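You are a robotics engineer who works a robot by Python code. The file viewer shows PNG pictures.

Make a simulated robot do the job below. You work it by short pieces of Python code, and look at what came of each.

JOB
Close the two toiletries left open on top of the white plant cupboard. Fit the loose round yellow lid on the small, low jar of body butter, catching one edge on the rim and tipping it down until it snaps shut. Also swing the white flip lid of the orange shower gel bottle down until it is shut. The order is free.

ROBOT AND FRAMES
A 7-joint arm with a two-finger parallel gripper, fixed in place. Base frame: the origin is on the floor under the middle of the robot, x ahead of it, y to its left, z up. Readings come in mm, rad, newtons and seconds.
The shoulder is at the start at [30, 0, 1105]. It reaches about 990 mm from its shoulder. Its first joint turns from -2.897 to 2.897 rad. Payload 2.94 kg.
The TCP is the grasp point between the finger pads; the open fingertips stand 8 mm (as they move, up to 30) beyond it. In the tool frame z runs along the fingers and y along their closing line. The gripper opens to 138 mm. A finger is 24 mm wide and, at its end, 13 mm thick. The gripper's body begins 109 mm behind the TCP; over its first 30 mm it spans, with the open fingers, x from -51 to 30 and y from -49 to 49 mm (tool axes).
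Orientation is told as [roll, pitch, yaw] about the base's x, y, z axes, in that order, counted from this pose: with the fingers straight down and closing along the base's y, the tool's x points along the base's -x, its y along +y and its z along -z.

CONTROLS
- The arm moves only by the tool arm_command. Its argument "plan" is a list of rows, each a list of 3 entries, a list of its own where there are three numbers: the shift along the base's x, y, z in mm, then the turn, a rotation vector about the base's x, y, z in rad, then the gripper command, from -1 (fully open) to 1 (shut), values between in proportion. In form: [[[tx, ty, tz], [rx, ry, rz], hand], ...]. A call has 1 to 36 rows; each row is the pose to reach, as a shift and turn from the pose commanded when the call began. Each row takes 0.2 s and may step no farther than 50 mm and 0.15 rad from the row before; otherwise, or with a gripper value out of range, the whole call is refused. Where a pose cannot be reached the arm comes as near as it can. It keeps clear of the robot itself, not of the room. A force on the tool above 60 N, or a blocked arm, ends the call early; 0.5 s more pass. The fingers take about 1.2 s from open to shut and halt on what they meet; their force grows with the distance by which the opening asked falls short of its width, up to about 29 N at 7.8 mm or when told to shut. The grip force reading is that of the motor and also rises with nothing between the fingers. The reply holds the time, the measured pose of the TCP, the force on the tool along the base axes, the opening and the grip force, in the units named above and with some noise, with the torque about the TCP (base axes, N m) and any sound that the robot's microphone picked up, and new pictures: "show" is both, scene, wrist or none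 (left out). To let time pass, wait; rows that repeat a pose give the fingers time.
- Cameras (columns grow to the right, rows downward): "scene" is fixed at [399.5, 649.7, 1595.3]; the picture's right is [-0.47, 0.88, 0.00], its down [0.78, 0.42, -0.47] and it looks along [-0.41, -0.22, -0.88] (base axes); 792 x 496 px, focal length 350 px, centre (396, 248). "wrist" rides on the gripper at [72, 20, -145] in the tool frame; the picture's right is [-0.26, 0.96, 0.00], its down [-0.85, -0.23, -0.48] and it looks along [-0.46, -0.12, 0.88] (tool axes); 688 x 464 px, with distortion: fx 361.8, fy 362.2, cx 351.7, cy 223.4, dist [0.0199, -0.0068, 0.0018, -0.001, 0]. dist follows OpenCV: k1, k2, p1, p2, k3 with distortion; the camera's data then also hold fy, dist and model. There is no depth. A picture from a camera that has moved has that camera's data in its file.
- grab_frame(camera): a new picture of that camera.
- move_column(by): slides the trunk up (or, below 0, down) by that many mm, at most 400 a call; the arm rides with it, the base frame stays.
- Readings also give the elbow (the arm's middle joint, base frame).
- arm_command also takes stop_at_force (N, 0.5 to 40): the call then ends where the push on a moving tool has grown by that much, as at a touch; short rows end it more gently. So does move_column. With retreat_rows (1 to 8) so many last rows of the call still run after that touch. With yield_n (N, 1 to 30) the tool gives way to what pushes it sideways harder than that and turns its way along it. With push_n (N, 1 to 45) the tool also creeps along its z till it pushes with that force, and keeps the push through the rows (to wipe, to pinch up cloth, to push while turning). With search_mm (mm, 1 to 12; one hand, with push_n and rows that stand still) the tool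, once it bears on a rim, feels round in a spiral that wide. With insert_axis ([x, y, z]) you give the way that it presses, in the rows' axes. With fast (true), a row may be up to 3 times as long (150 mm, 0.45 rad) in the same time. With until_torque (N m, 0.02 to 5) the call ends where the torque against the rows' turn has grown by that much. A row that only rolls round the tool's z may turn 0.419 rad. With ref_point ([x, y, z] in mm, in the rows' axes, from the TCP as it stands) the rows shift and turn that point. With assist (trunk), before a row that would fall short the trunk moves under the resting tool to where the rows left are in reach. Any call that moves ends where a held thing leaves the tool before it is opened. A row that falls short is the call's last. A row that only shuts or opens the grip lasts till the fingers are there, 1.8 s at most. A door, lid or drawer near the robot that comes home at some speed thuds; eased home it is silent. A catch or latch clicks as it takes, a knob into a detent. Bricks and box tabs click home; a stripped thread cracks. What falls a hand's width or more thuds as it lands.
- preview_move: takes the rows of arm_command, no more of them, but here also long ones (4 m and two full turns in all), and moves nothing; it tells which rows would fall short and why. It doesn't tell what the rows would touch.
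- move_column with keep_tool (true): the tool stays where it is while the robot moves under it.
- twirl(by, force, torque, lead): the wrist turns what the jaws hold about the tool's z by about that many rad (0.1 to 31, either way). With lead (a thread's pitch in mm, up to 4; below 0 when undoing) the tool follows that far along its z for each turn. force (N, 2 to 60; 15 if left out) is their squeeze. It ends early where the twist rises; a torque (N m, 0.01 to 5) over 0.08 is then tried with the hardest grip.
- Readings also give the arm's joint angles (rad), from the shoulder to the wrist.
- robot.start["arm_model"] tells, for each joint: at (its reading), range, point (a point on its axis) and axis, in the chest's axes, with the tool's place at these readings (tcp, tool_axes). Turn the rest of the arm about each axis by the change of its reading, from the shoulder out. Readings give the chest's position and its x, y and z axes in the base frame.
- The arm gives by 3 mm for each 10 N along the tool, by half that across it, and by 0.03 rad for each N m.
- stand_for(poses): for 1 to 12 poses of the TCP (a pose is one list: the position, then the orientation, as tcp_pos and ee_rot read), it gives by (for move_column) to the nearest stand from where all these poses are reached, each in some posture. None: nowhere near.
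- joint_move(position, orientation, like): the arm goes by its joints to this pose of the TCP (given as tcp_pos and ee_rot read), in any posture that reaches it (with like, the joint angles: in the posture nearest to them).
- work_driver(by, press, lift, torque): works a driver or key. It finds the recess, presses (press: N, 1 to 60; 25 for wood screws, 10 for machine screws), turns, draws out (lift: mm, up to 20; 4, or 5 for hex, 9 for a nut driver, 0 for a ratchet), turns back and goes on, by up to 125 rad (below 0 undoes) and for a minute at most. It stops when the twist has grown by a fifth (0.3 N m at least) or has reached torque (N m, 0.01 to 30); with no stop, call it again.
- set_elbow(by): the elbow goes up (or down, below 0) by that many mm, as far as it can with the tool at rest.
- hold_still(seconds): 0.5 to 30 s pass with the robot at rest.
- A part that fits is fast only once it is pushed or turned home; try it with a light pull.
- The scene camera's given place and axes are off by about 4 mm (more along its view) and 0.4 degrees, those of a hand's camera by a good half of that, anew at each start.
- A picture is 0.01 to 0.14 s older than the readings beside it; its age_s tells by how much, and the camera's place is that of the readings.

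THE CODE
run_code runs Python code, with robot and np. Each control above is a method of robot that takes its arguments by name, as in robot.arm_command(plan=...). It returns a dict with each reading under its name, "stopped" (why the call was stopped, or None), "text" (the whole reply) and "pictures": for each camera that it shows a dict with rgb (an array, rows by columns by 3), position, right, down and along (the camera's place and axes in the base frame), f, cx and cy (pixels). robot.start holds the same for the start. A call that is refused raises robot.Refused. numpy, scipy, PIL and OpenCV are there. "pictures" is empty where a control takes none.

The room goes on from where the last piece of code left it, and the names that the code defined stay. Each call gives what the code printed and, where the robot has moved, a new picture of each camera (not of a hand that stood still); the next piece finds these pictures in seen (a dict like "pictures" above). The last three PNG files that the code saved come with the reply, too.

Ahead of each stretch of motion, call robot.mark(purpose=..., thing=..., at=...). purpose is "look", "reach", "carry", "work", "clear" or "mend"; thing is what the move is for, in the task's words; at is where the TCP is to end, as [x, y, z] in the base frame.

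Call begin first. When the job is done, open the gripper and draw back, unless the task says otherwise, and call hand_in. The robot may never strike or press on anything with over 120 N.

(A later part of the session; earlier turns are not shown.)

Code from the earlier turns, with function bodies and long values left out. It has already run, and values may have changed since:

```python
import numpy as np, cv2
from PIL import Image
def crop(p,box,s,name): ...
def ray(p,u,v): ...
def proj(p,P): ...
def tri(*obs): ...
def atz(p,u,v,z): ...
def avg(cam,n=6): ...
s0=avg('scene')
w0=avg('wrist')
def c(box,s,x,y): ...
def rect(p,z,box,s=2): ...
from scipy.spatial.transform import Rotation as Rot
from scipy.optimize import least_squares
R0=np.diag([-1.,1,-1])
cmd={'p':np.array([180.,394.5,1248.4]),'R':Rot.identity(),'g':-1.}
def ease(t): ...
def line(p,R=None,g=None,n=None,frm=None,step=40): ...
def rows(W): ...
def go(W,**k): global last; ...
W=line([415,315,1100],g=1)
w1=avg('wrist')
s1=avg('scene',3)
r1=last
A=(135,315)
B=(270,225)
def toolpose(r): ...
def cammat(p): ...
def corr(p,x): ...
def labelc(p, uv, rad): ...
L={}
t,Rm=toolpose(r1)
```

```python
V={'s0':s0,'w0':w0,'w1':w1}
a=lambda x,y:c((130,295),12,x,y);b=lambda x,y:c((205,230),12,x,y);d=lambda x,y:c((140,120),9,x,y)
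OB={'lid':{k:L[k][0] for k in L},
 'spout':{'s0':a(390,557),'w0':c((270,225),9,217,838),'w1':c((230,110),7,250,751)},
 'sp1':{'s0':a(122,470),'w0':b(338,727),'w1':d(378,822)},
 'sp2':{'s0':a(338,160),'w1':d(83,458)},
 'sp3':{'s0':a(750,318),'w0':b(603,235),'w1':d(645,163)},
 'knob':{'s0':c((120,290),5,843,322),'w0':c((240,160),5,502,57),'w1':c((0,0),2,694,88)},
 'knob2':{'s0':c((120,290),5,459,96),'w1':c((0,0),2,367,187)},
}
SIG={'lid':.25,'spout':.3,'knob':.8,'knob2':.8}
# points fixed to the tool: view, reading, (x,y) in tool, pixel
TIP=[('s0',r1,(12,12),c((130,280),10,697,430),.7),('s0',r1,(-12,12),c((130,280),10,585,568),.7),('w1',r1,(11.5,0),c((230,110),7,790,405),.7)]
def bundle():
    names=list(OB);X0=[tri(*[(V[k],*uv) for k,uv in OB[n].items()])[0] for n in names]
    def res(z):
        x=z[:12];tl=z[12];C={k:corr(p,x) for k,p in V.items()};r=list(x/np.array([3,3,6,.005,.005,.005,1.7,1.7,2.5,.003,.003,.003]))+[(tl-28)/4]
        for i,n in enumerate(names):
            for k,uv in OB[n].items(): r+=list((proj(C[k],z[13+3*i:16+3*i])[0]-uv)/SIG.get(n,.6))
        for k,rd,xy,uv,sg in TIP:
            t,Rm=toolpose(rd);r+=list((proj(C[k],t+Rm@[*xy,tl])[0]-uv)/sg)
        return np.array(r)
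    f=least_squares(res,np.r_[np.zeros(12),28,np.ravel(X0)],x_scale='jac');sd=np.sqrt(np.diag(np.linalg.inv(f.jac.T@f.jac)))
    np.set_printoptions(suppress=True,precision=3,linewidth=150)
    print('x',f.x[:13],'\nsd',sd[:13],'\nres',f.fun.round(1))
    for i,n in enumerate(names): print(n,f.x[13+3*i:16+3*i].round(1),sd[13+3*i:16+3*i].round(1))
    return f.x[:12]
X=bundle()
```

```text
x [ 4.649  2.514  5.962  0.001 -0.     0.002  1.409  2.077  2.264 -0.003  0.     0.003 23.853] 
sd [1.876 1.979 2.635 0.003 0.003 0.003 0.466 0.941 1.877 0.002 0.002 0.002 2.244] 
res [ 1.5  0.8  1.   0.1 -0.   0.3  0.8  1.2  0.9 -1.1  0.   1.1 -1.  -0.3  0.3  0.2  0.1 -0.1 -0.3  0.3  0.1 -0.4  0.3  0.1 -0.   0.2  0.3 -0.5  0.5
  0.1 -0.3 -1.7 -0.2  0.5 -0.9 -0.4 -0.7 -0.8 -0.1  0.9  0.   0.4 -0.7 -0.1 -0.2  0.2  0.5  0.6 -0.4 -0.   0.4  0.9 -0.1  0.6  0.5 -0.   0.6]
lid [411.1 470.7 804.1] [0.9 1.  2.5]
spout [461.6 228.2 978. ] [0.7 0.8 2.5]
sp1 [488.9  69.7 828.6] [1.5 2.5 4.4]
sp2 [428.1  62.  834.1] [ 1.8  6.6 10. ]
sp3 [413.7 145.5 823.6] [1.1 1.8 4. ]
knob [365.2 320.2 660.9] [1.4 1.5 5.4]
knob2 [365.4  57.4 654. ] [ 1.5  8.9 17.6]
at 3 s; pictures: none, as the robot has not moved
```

```python
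def overlay(p,box,s,curves,gain=None):
    im=np.array(Image.fromarray(p['rgb']).crop(box).resize(((box[2]-box[0])*s,(box[3]-box[1])*s),Image.BICUBIC))
    if gain: im=np.clip((im.astype(float)-gain[0])*gain[1],0,255).astype(np.uint8)
    for P,col in curves:
        for u in (proj(p,P)-box[:2]+.5)*s:
            if np.all(np.abs(u)<1e4): cv2.circle(im,tuple(int(round(v)) for v in u),1,col,-1)
    return im
def circ(C,r,R=np.eye(3),n=60):
    a=np.linspace(0,2*np.pi,n,endpoint=False);return np.array(C)+(np.stack([r*np.cos(a),r*np.sin(a),0*a],1))@R.T
C={k:corr(p,X) for k,p in V.items()}
print('notch',tri((C['s0'],*c((135,315),9,292,285)),(C['w0'],*c((270,225),9,405,935))))
def flip(cx,cy,cz,r,psi,th,t,h):
    Rz=Rot.from_euler('z',psi).as_matrix();c0=np.array([cx,cy,cz]);H=c0+Rz@[0,h,0];Rl=Rz@Rot.from_euler('x',-th).as_matrix()
    return [(circ(c0,r),(255,0,0)),(circ(H+Rl@[0,-h,0],r,Rl),(0,0,255)),(circ(H+Rl@[0,-h,t],r,Rl),(0,160,0))]
cv=flip(461.6,228.2,974,19,0,np.radians(108),8,20)
ims=[overlay(C['s0'],(145,322,195,372),12,cv),overlay(C['w0'],(277,290,327,340),12,cv,(80,2))]
ims2=[overlay(C['w1'],(240,180,315,255),8,cv,(80,2)),overlay(C['w0'],(277,290,327,340),12,[],(80,2))]
Image.fromarray(np.vstack([np.hstack(ims),np.hstack(ims2)])).save('a.png')
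```

```text
notch (array([ 460.5,  264.8, 1011.2]), [0.2, 0.2])
at 3 s; pictures: a.png
```

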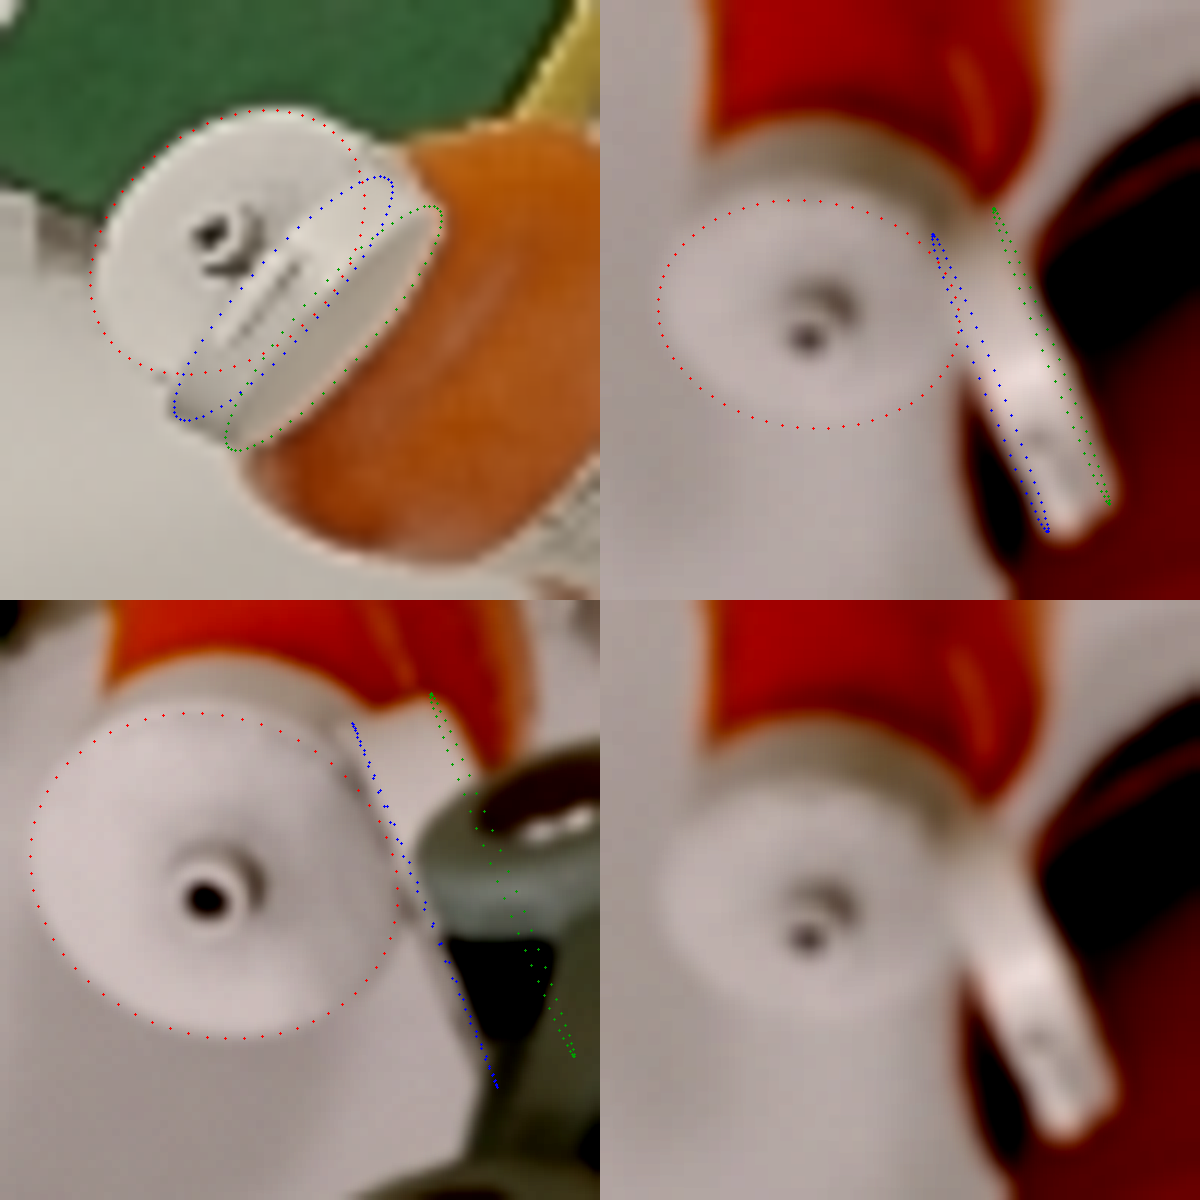

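```python
def bez(P,R=None,g=None,n=8):
    P=[cmd['p']]+[np.array(p,float) for p in P];R=cmd['R'] if R is None else R;g0=cmd['g'];g=g0 if g is None else g
    rv=(R*cmd['R'].inv()).as_rotvec();W=[]
    for i in range(1,n+1):
        t=ease(i/n);Q=list(P)
        while len(Q)>1: Q=[(1-t)*a+t*b for a,b in zip(Q,Q[1:])]
        W.append((Q[0],Rot.from_rotvec(rv*t)*cmd['R'],g0+(g-g0)*min(1,1.4*i/n)))
    return W
robot.mark(purpose='reach',thing='white flip lid of the orange shower gel bottle',at=[461,288,1029])
r2=go(bez([[455,305,1040],[461,288,1029]],n=6))
w2=avg('wrist');s2=avg('scene',3)
cv=flip(461.6,228.2,973.5,19,0,np.radians(108),8,20)
Image.fromarray(overlay(corr(w2,X),(180,40,400,240),5,cv)).save('a.png')
t,Rm=toolpose(r2)
tipc=[(np.array([t+Rm@[x,y,25] for x in (-12,12) for y in (-13,0,13)]),(255,0,255))]
Image.fromarray(overlay(corr(s2,X),(130,300,230,390),10,cv+tipc)).save('b.png')
```

```text
time_s: 4.1
tcp_pos: [461.0, 286.2, 1028.7]
ee_rot: [-0.001, 0.005, 0.003]
ft_force: [0.4, 0.0, 0.2]
wrist_torque: [0.02, 0.01, -0.01]
finger_gap: 0.0
finger_force: 22.8
joint angles: [-0.567, 0.447, 0.024, 1.548, -0.009, 1.15, 0.592]
elbow: [187.1, 101.1, 1415.9]
joints allow a turn about the tool's z of: [2.618, -4.363]
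trunk travel left (down, up): [-325.0, 129.0]
chest position: [0.5, -0.7, 1104.0]
chest axes: [[1.0, 0.0, 0.0], [0.0, 1.0, 0.0], [0.0, 0.0, 1.0]]
at 4 s; pictures: scene, wrist, a.png, b.png
```

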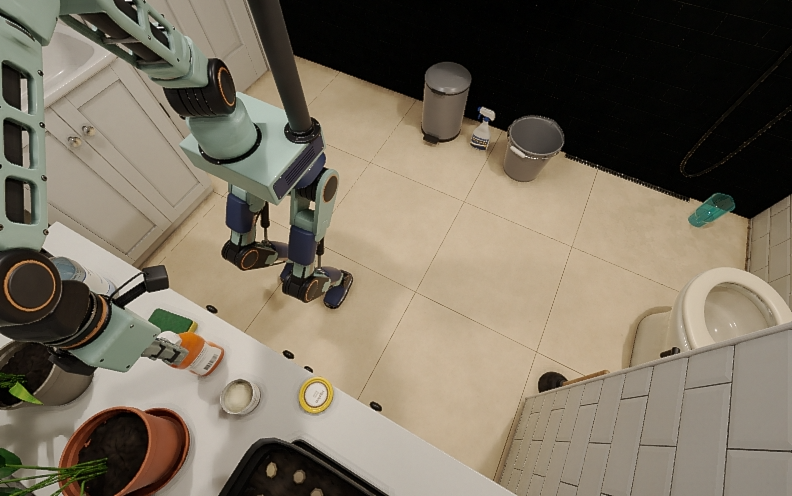

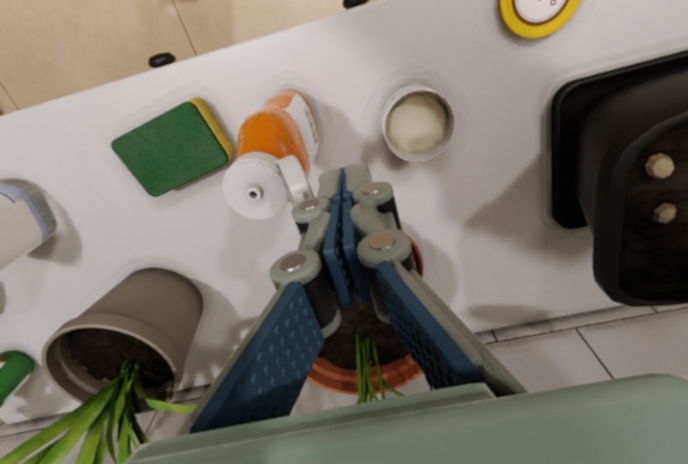

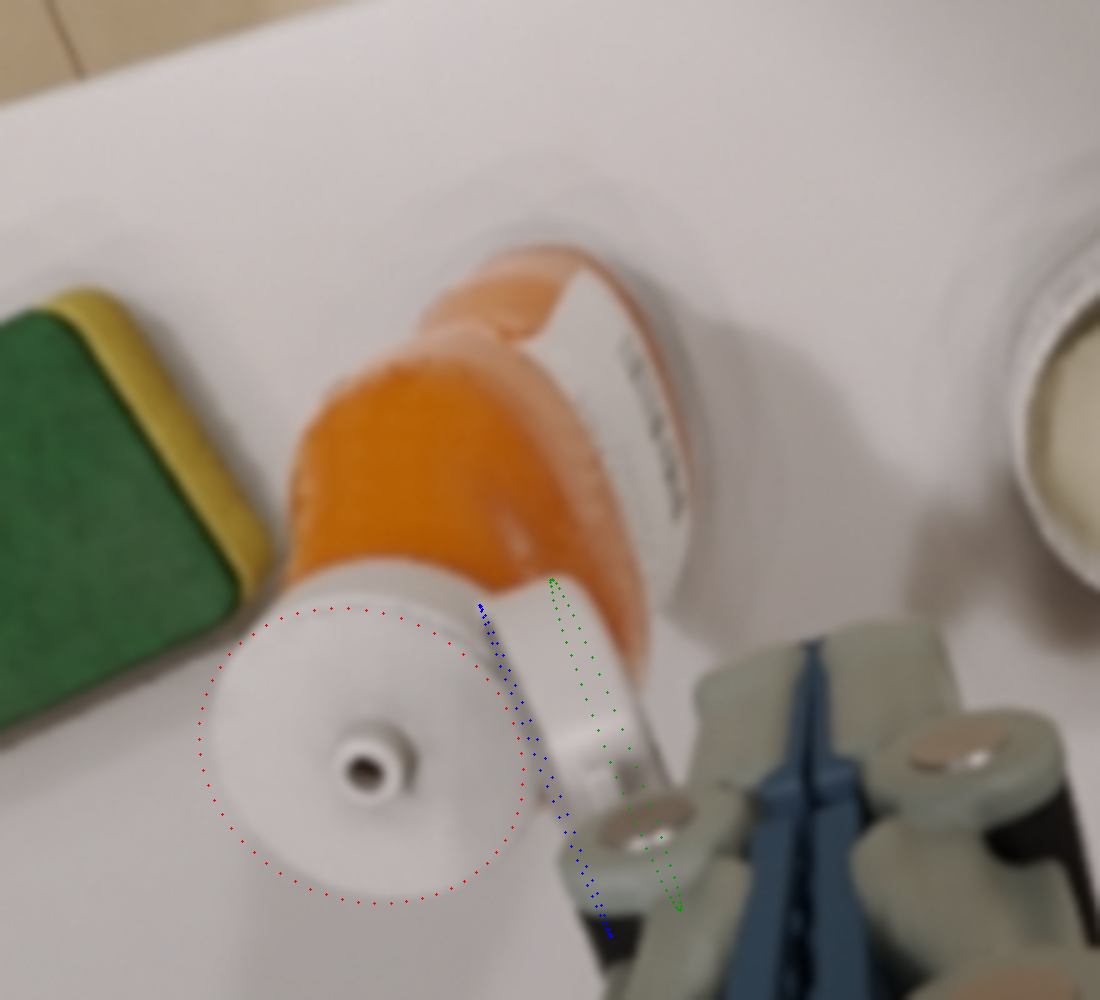

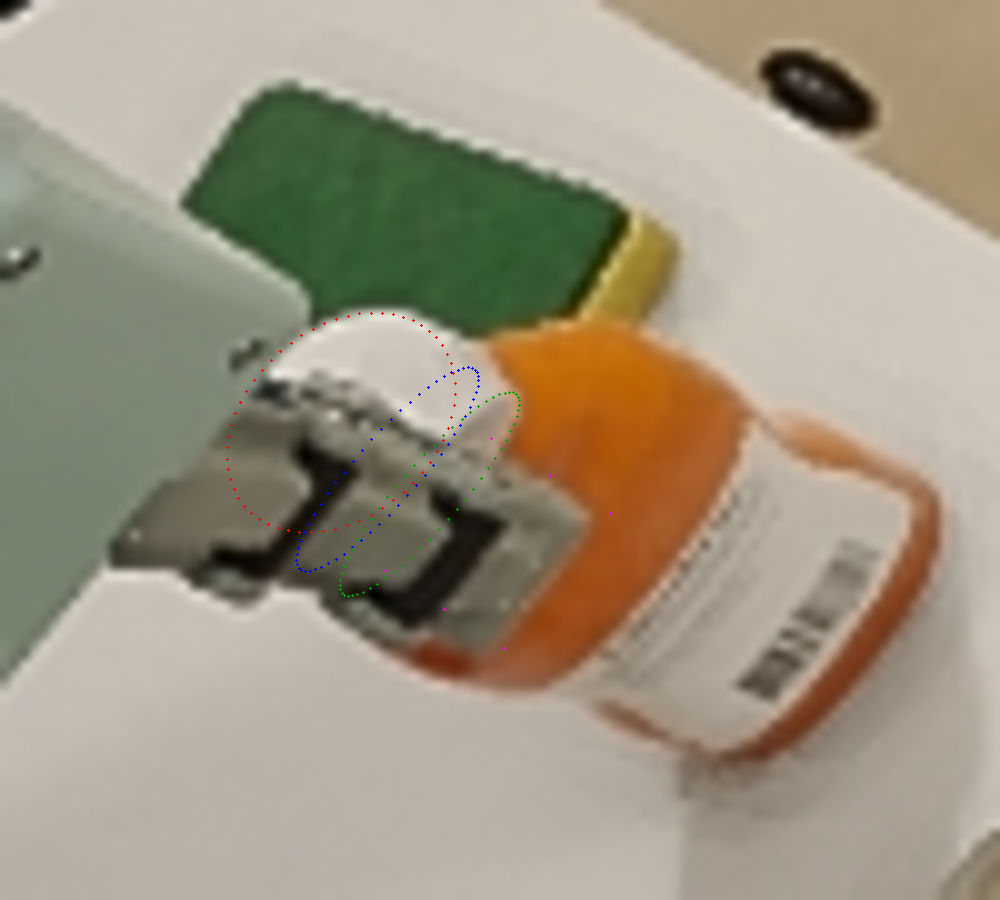

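```python
I=Rot.identity()
def arc(th,s,tl=24,t=9):
    th=np.radians(th);return np.array([461.5,248-s*np.cos(th)+t*np.sin(th)+13+1.5,974+s*np.sin(th)+t*np.cos(th)+tl])
W=[(np.array([461.5,y,1029.]),I,1) for y in (284,280,276)]+[(arc(th,s),I,1) for th,s in [(90,31),(82,30.5),(74,30),(66,29.5)]]
print([w[0].round(1) for w in W])
robot.mark(purpose='work',thing='white flip lid of the orange shower gel bottle',at=list(arc(0,26)))
r3=go(W,stop_at_force=4)
w3=avg('wrist');s3=avg('scene',3)
cv=flip(461.6,228.2,973.5,19,0,np.radians(66),9,20)
Image.fromarray(overlay(corr(w3,X),(200,40,420,240),5,cv)).save('a.png')
Image.fromarray(overlay(corr(s3,X),(130,300,230,390),10,cv)).save('b.png')
```

```text
[array([ 461.5,  284. , 1029. ]), array([ 461.5,  280. , 1029. ]), array([ 461.5,  276. , 1029. ]), array([ 461.5,  271.5, 1029. ]), array([ 461.5,  267.2, 1029.5]), array([ 461.5,  262.9, 1029.3]), array([ 461.5,  258.7, 1028.6])]
time_s: 6.2
tcp_pos: [462.1, 257.0, 1027.9]
ee_rot: [-0.001, 0.003, 0.003]
ft_force: [-0.6, 0.2, 0.5]
wrist_torque: [0.0, -0.03, 0.01]
finger_gap: 0.0
finger_force: 23.1
joint angles: [-0.525, 0.405, 0.016, 1.616, -0.005, 1.126, 0.539]
elbow: [180.9, 88.0, 1420.9]
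joints allow a turn about the tool's z of: [3.316, -4.363]
trunk travel left (down, up): [-325.0, 129.0]
chest position: [0.5, -0.7, 1104.0]
chest axes: [[1.0, 0.0, 0.0], [0.0, 1.0, 0.0], [0.0, 0.0, 1.0]]
at 6 s; pictures: scene, wrist, a.png, b.png
```

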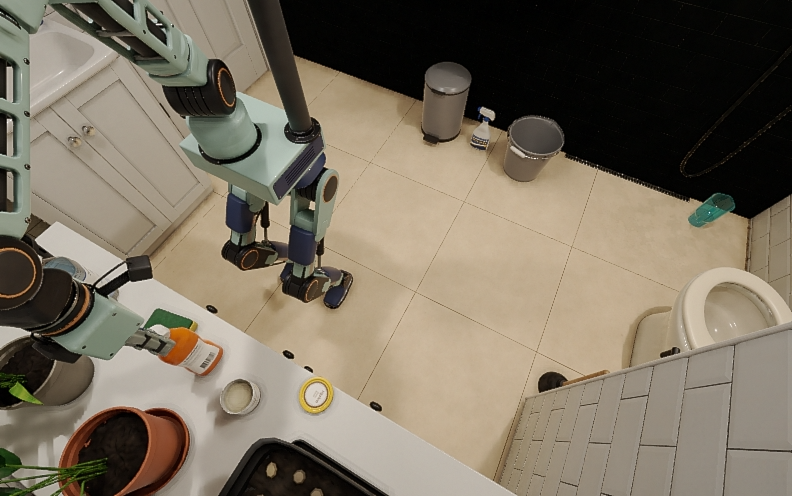

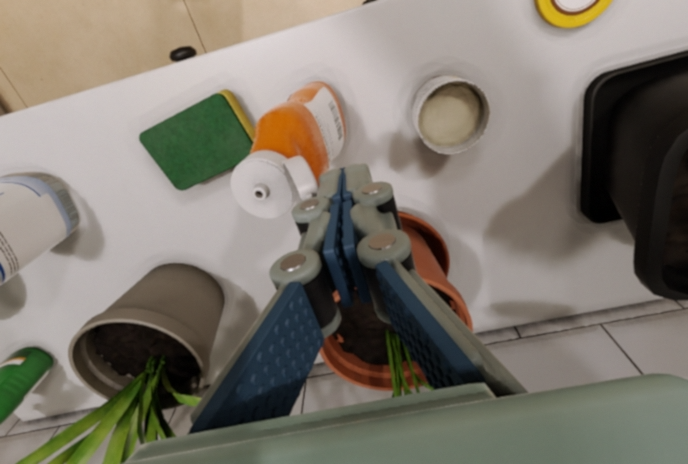

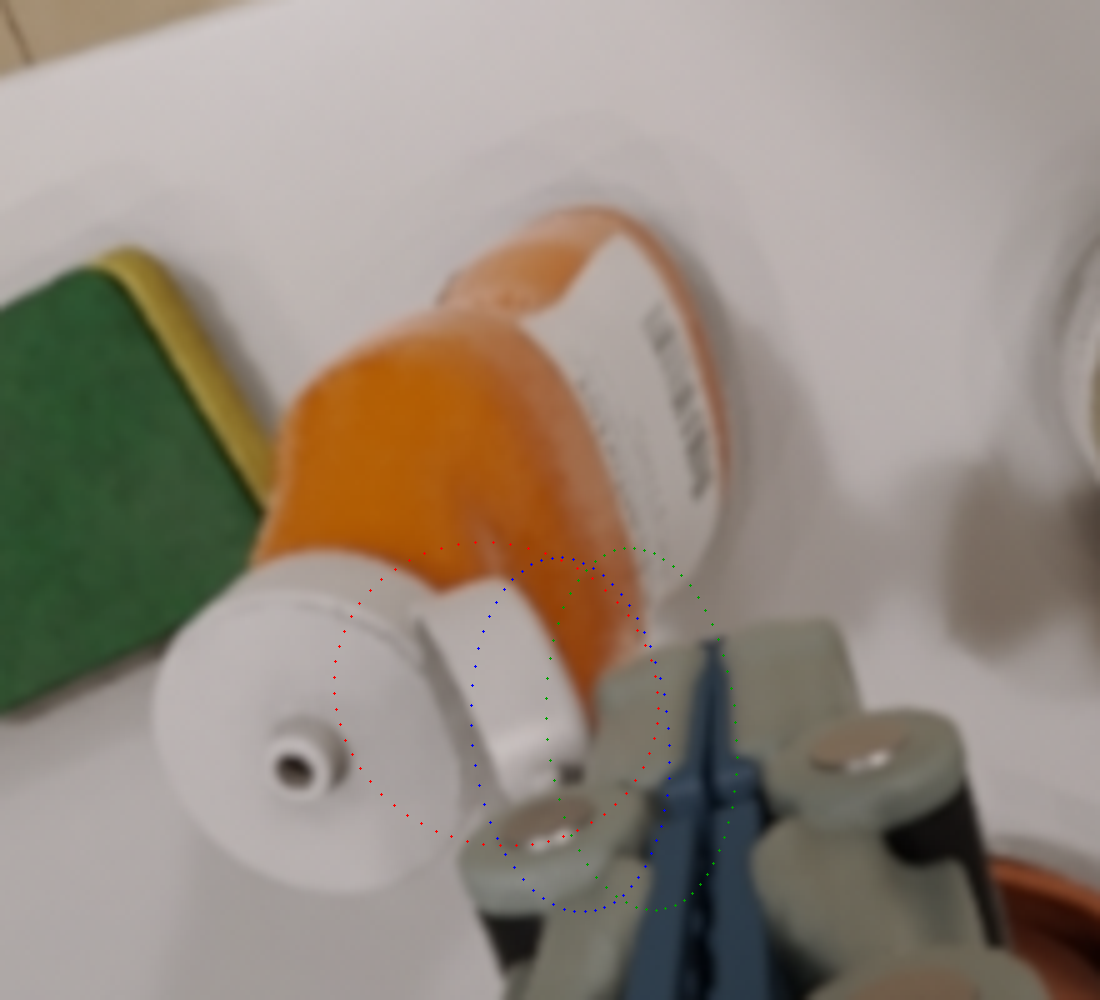

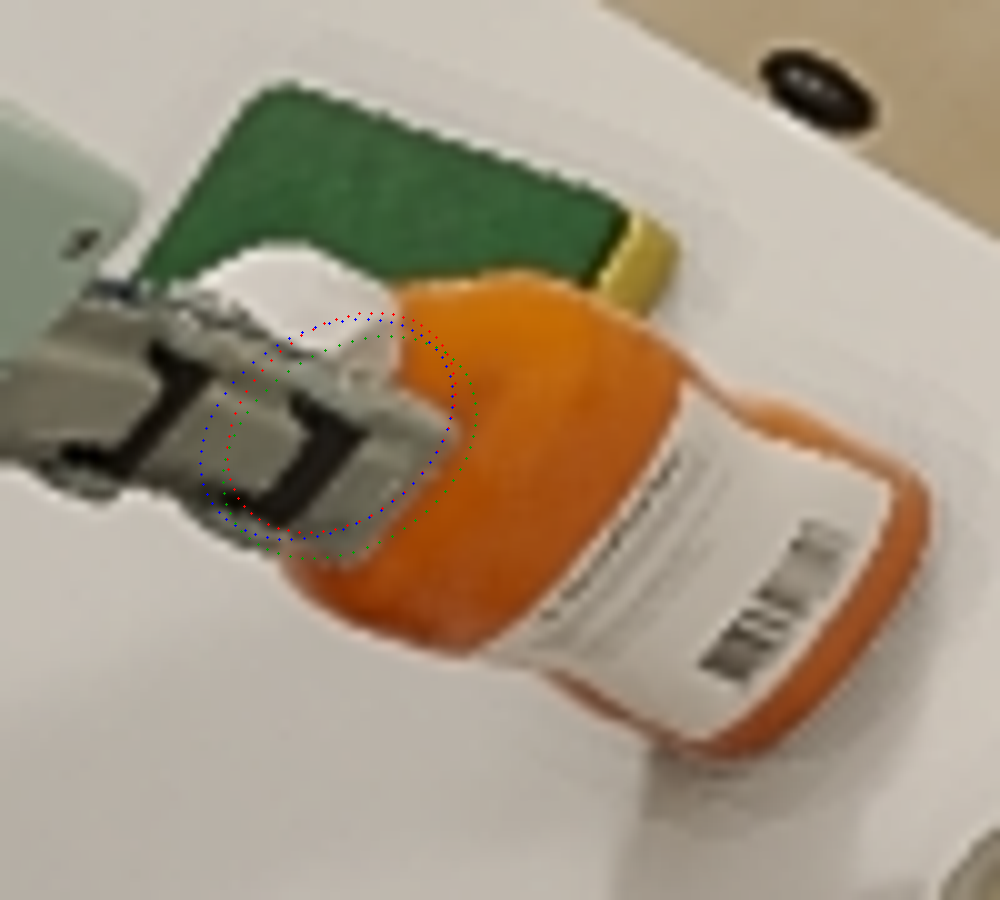

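```python
robot.mark(purpose='mend',thing='orange shower gel bottle, let it stand upright again',at=[461.5,287,1029])
W=[(np.array([461.5,y,1029.]),I,1) for y in (261,265,269,272.5,275.5,278,280,282,284,287)]
r4=go(W)
w4=avg('wrist');s4=avg('scene',3)
cv=flip(461.6,228.2,973.5,19,0,np.radians(108),9,20)
Image.fromarray(overlay(corr(w4,X),(180,40,400,240),5,cv)).save('a.png')
Image.fromarray(overlay(corr(s4,X),(130,300,230,390),10,cv)).save('b.png')
crop(w0,(0,120,344,464),3,'c.png')
```

```text
time_s: 8.4
tcp_pos: [461.7, 285.1, 1030.0]
ee_rot: [-0.003, 0.005, 0.003]
ft_force: [0.1, -0.1, 0.1]
wrist_torque: [0.0, 0.01, -0.01]
finger_gap: 0.0
finger_force: 23.1
joint angles: [-0.564, 0.445, 0.026, 1.552, -0.01, 1.148, 0.59]
elbow: [188.2, 98.7, 1417.3]
joints allow a turn about the tool's z of: [2.618, -4.363]
trunk travel left (down, up): [-325.0, 129.0]
chest position: [0.5, -0.6, 1104.0]
chest axes: [[1.0, 0.0, 0.0], [0.0, 1.0, -0.0001], [0.0, 0.0001, 1.0]]
at 8 s; pictures: scene, wrist, a.png, b.png, c.png
```

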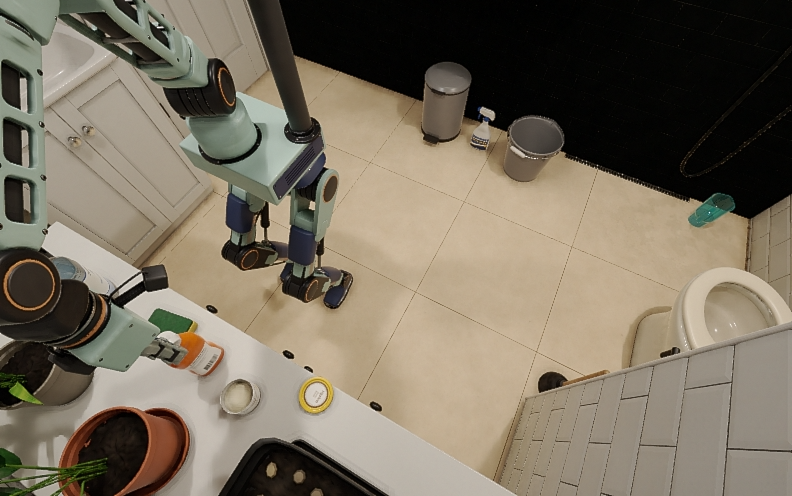

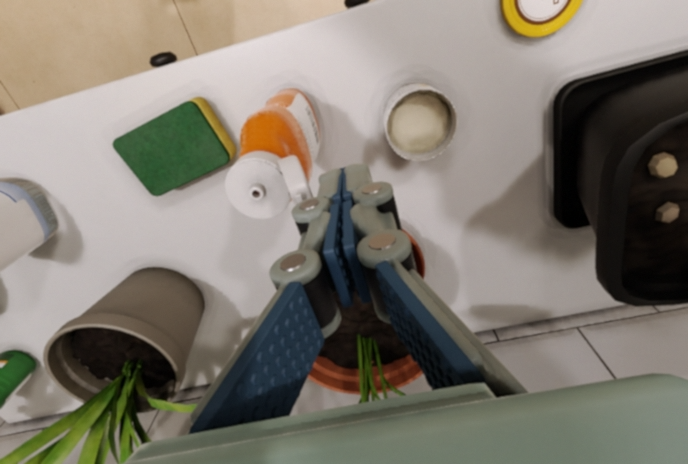

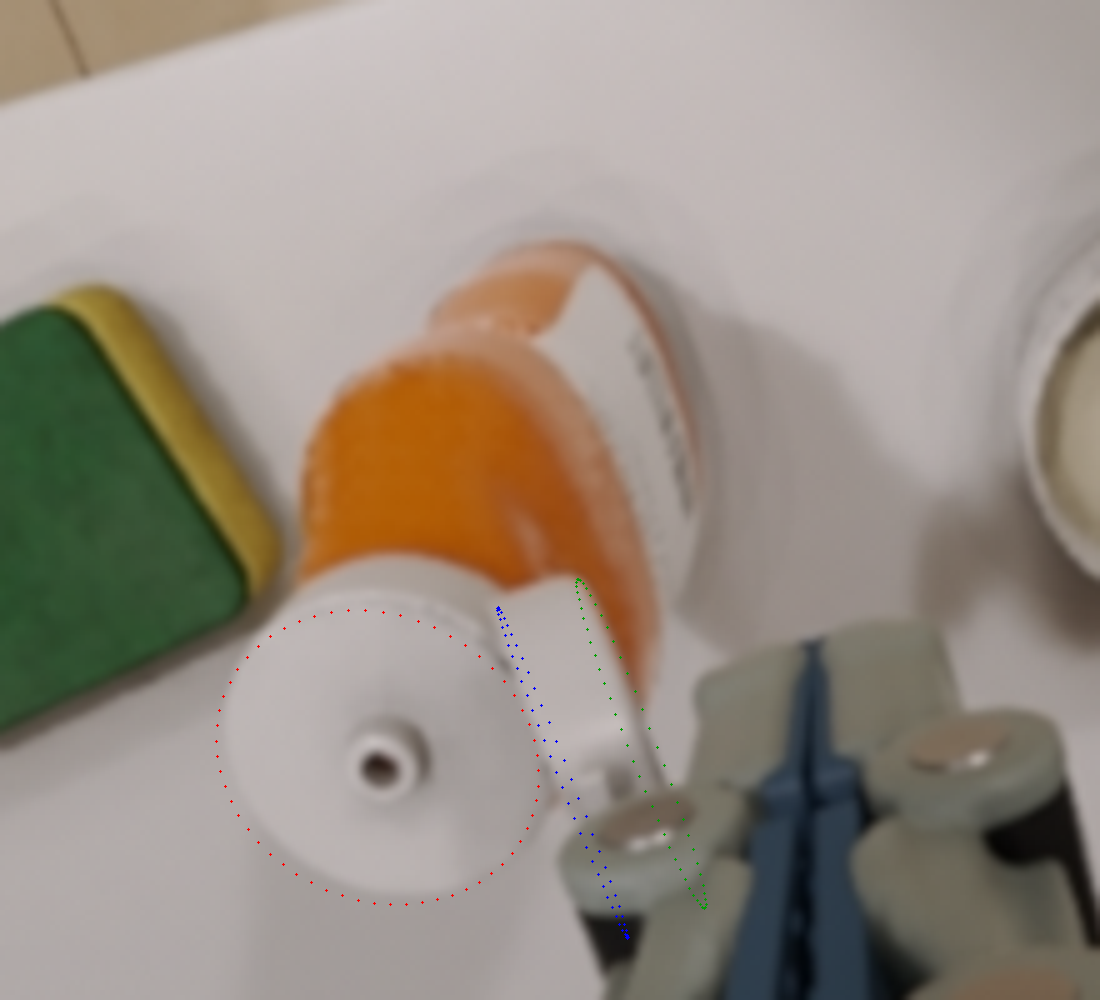

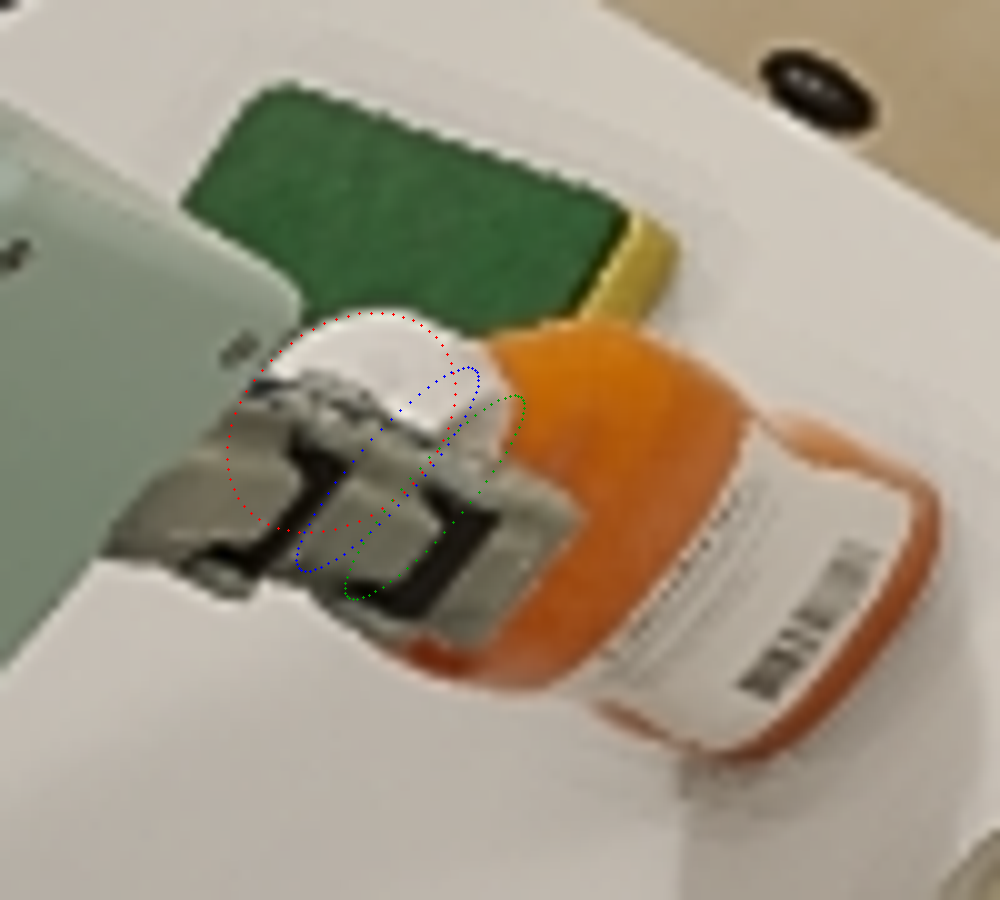

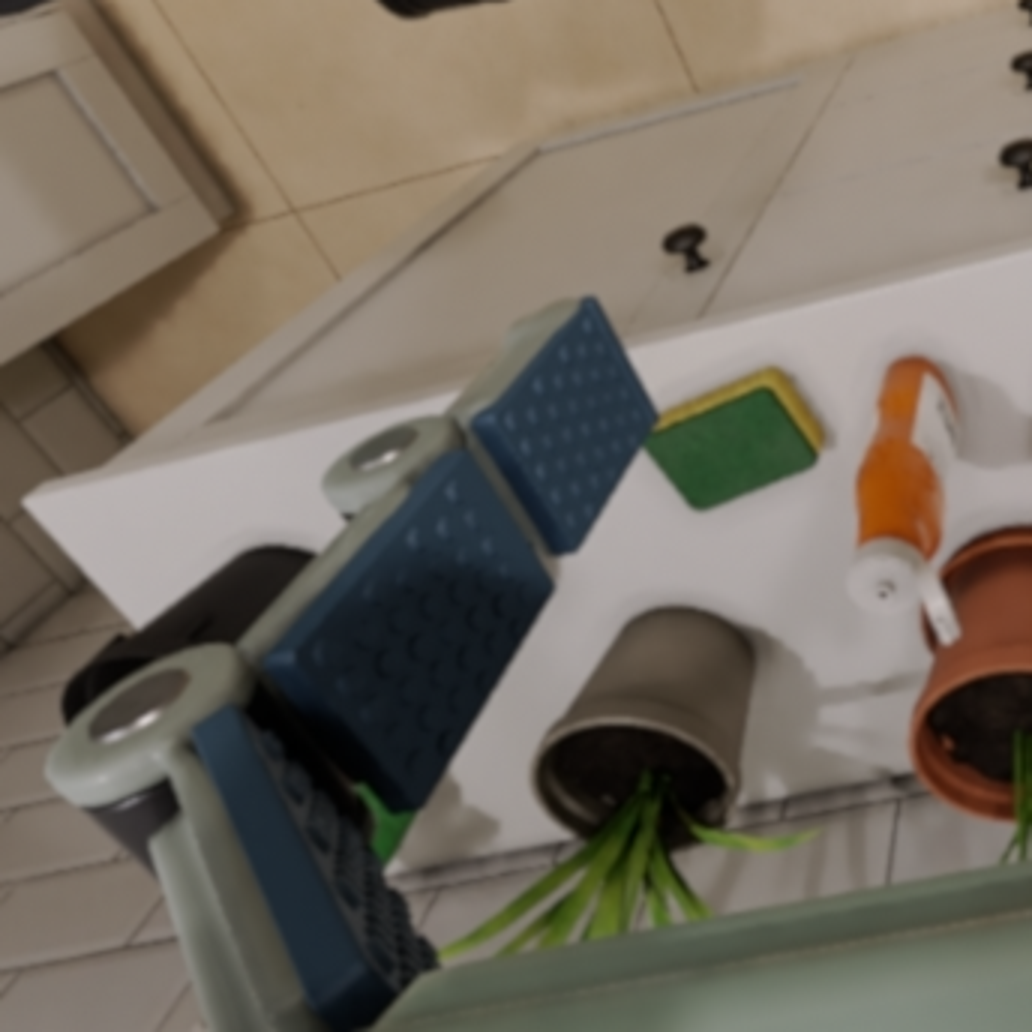

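```python
def tl(gap): return 30-55*(1-np.sqrt(1-((gap/2-25)/55)**2))
def G(gap): return 1-2*gap/138
def pin(al,gap,Ay=208.5,Az=965,back=0):
    a=np.radians(al);f=np.array([0,np.sin(a),-np.cos(a)]);cc=np.array([0,np.cos(a),np.sin(a)])
    return (np.array([461,Ay+1.7,Az])+gap/2*cc-(tl(gap)+back)*f,Rot.from_rotvec([a,0,0]),G(gap))
rx=lambda d:Rot.from_rotvec([np.radians(d),0,0])
W=[(np.array([461.5,288,1038.]),I,1),(np.array([461.4,286,1051.]),rx(1),1),(np.array([461.3,272,1058.]),rx(3),G(25)),(np.array([461.2,252,1059.]),rx(6),G(55)),(np.array([461,235,1057.]),rx(8),G(80)),
   pin(10,80,201,964,52),pin(10,80,201,964,38),pin(10,80,201,964,22),pin(10,80,201,964,8),pin(10,80,201,964,0)]
print([w[0].round(1) for w in W])
W2=[pin(10,73,205,964.5),pin(12,66,208),pin(15,61),pin(19,57),pin(23,53.5),pin(27,50),pin(31,50),pin(35,50),pin(38,50)]
print(robot.preview_move(plan=rows(W+W2))['text'])
robot.mark(purpose='reach',thing='white flip lid and cap of the orange shower gel bottle',at=list(W[-1][0]))
r5=go(W)
w5=avg('wrist');s5=avg('scene',3)
cv=flip(461,228.2,973.5,19,0,np.radians(103),9,20)
t,Rm=toolpose(r5);gp=r5['finger_gap']
tipc=[(np.array([t+Rm@[x,y,tl(gp)] for x in (-12,-6,0,6,12) for y in (-gp/2,gp/2)]),(255,0,255))]
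Image.fromarray(overlay(corr(w5,X),(220,80,480,300),5,cv+tipc)).save('a.png')
```

```text
[array([ 461.5,  288. , 1038. ]), array([ 461.4,  286. , 1051. ]), array([ 461.3,  272. , 1058. ]), array([ 461.2,  252. , 1059. ]), array([ 461.,  235., 1057.]), array([ 461. ,  228.2, 1049.6]), array([ 461. ,  230.6, 1035.9]), array([ 461. ,  233.4, 1020.1]), array([ 461. ,  235.9, 1006.3]), array([461. , 237.2, 998.4])]
every row is in reach
time_s: 10.9
tcp_pos: [460.2, 236.2, 999.8]
ee_rot: [0.175, -0.002, 0.001]
ft_force: [0.0, -0.2, 0.3]
wrist_torque: [0.0, 0.0, 0.0]
finger_gap: 80.0
finger_force: 0.0
joint angles: [-0.379, 0.358, 0.042, 1.792, 0.182, 0.927, 0.311]
elbow: [178.3, 59.1, 1428.7]
joints allow a turn about the tool's z of: [3.316, -4.363]
trunk travel left (down, up): [-325.0, 129.0]
chest position: [0.5, -0.7, 1104.0]
chest axes: [[1.0, 0.0, 0.0001], [0.0, 1.0, 0.0], [-0.0001, 0.0, 1.0]]
at 11 s; pictures: scene, wrist, a.png
```

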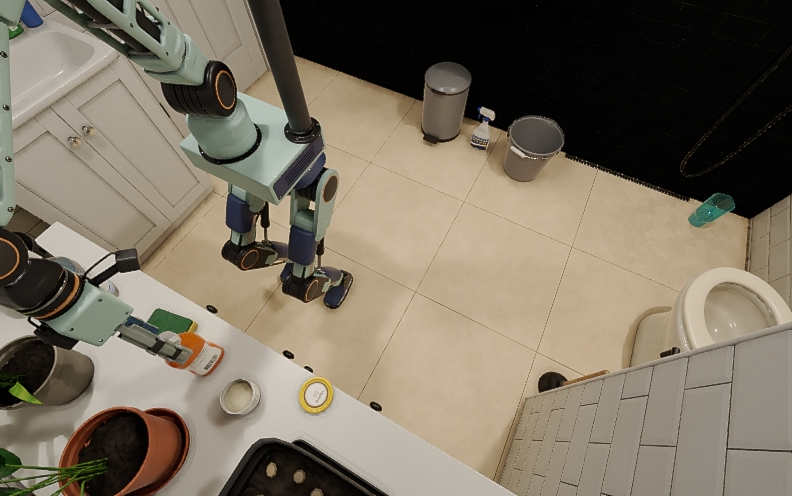

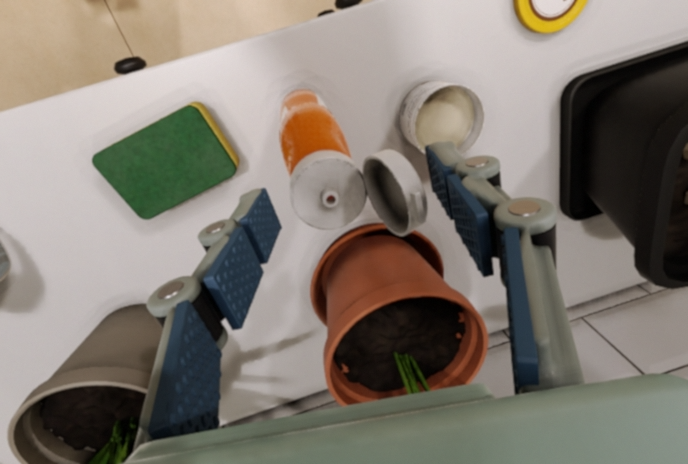

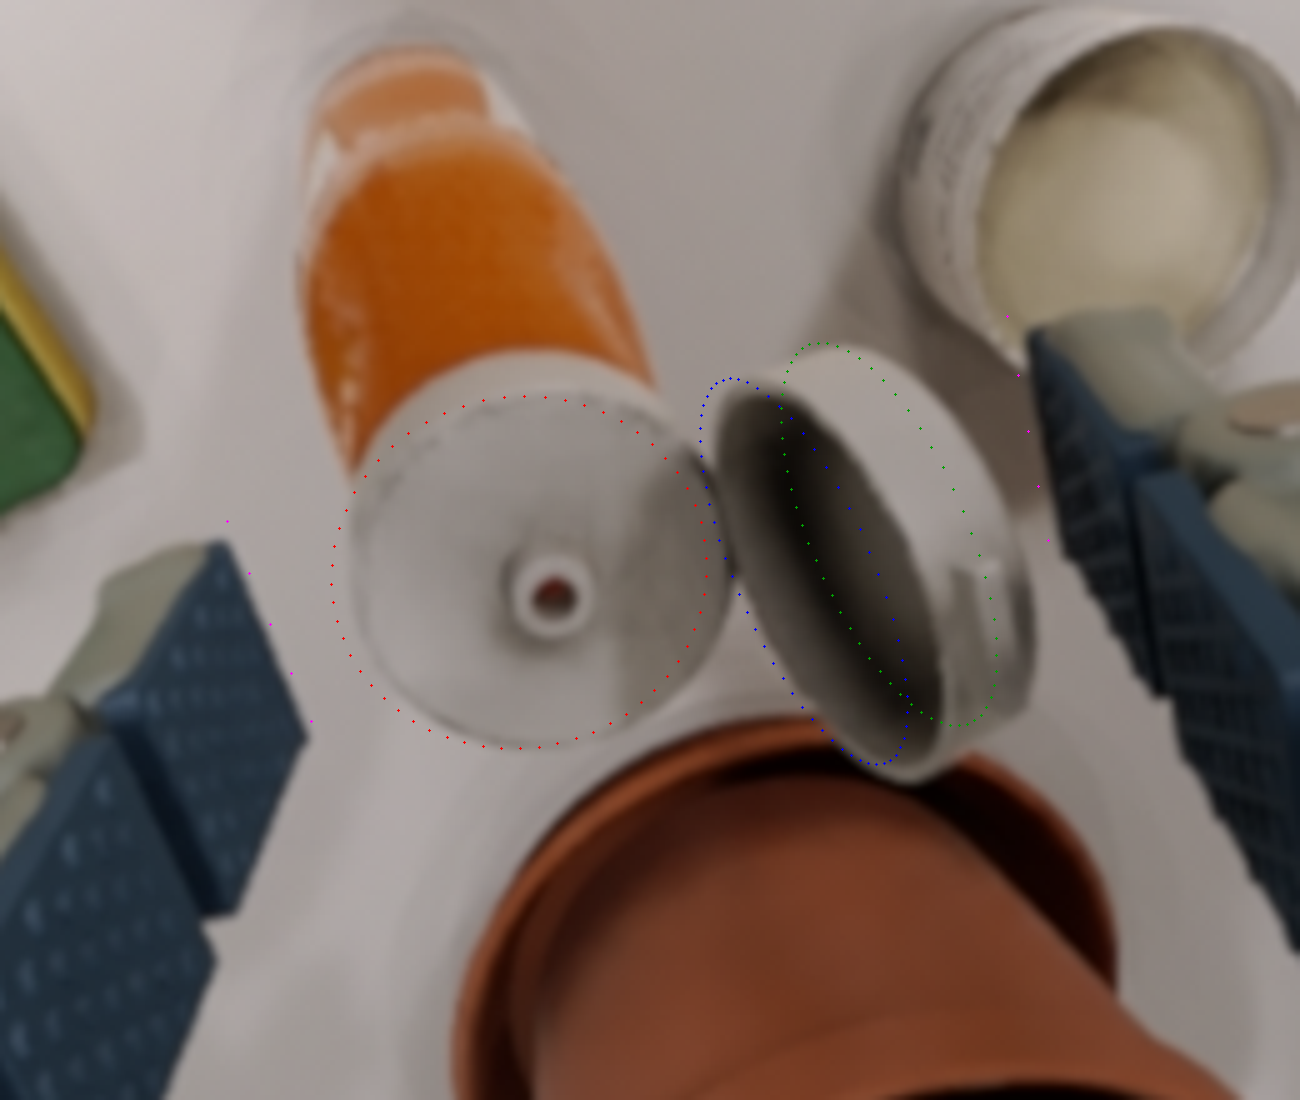

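```python
def tile(items,name,ncol=3):
    ims=[]
    for p,(u,v),h,s in items:
        im=np.array(Image.fromarray(p['rgb']).crop((u-h,v-h,u+h,v+h)).resize((2*h*s,2*h*s),Image.BICUBIC)).astype(float)
        lo,hi=np.percentile(im,[.5,99.5]);ims.append(np.clip((im-lo)/(hi-lo)*255,0,255).astype(np.uint8))
    while len(ims)%ncol: ims.append(ims[0]*0)
    Image.fromarray(np.vstack([np.hstack(ims[i:i+ncol]) for i in range(0,len(ims),ncol)])).save(name)
tile([(w0,(205,240),40,5),(w0,(515,170),40,5),(w5,(265,210),40,5),(w5,(435,170),40,5),(w2,(345,190),40,5),(w5,(330,195),40,5)],'a.png')
crop(w2,(370,75,470,175),10,'b.png')
crop(w3,(400,65,500,165),10,'c.png')
```

```text
at 11 s; pictures: a.png, b.png, c.png
```

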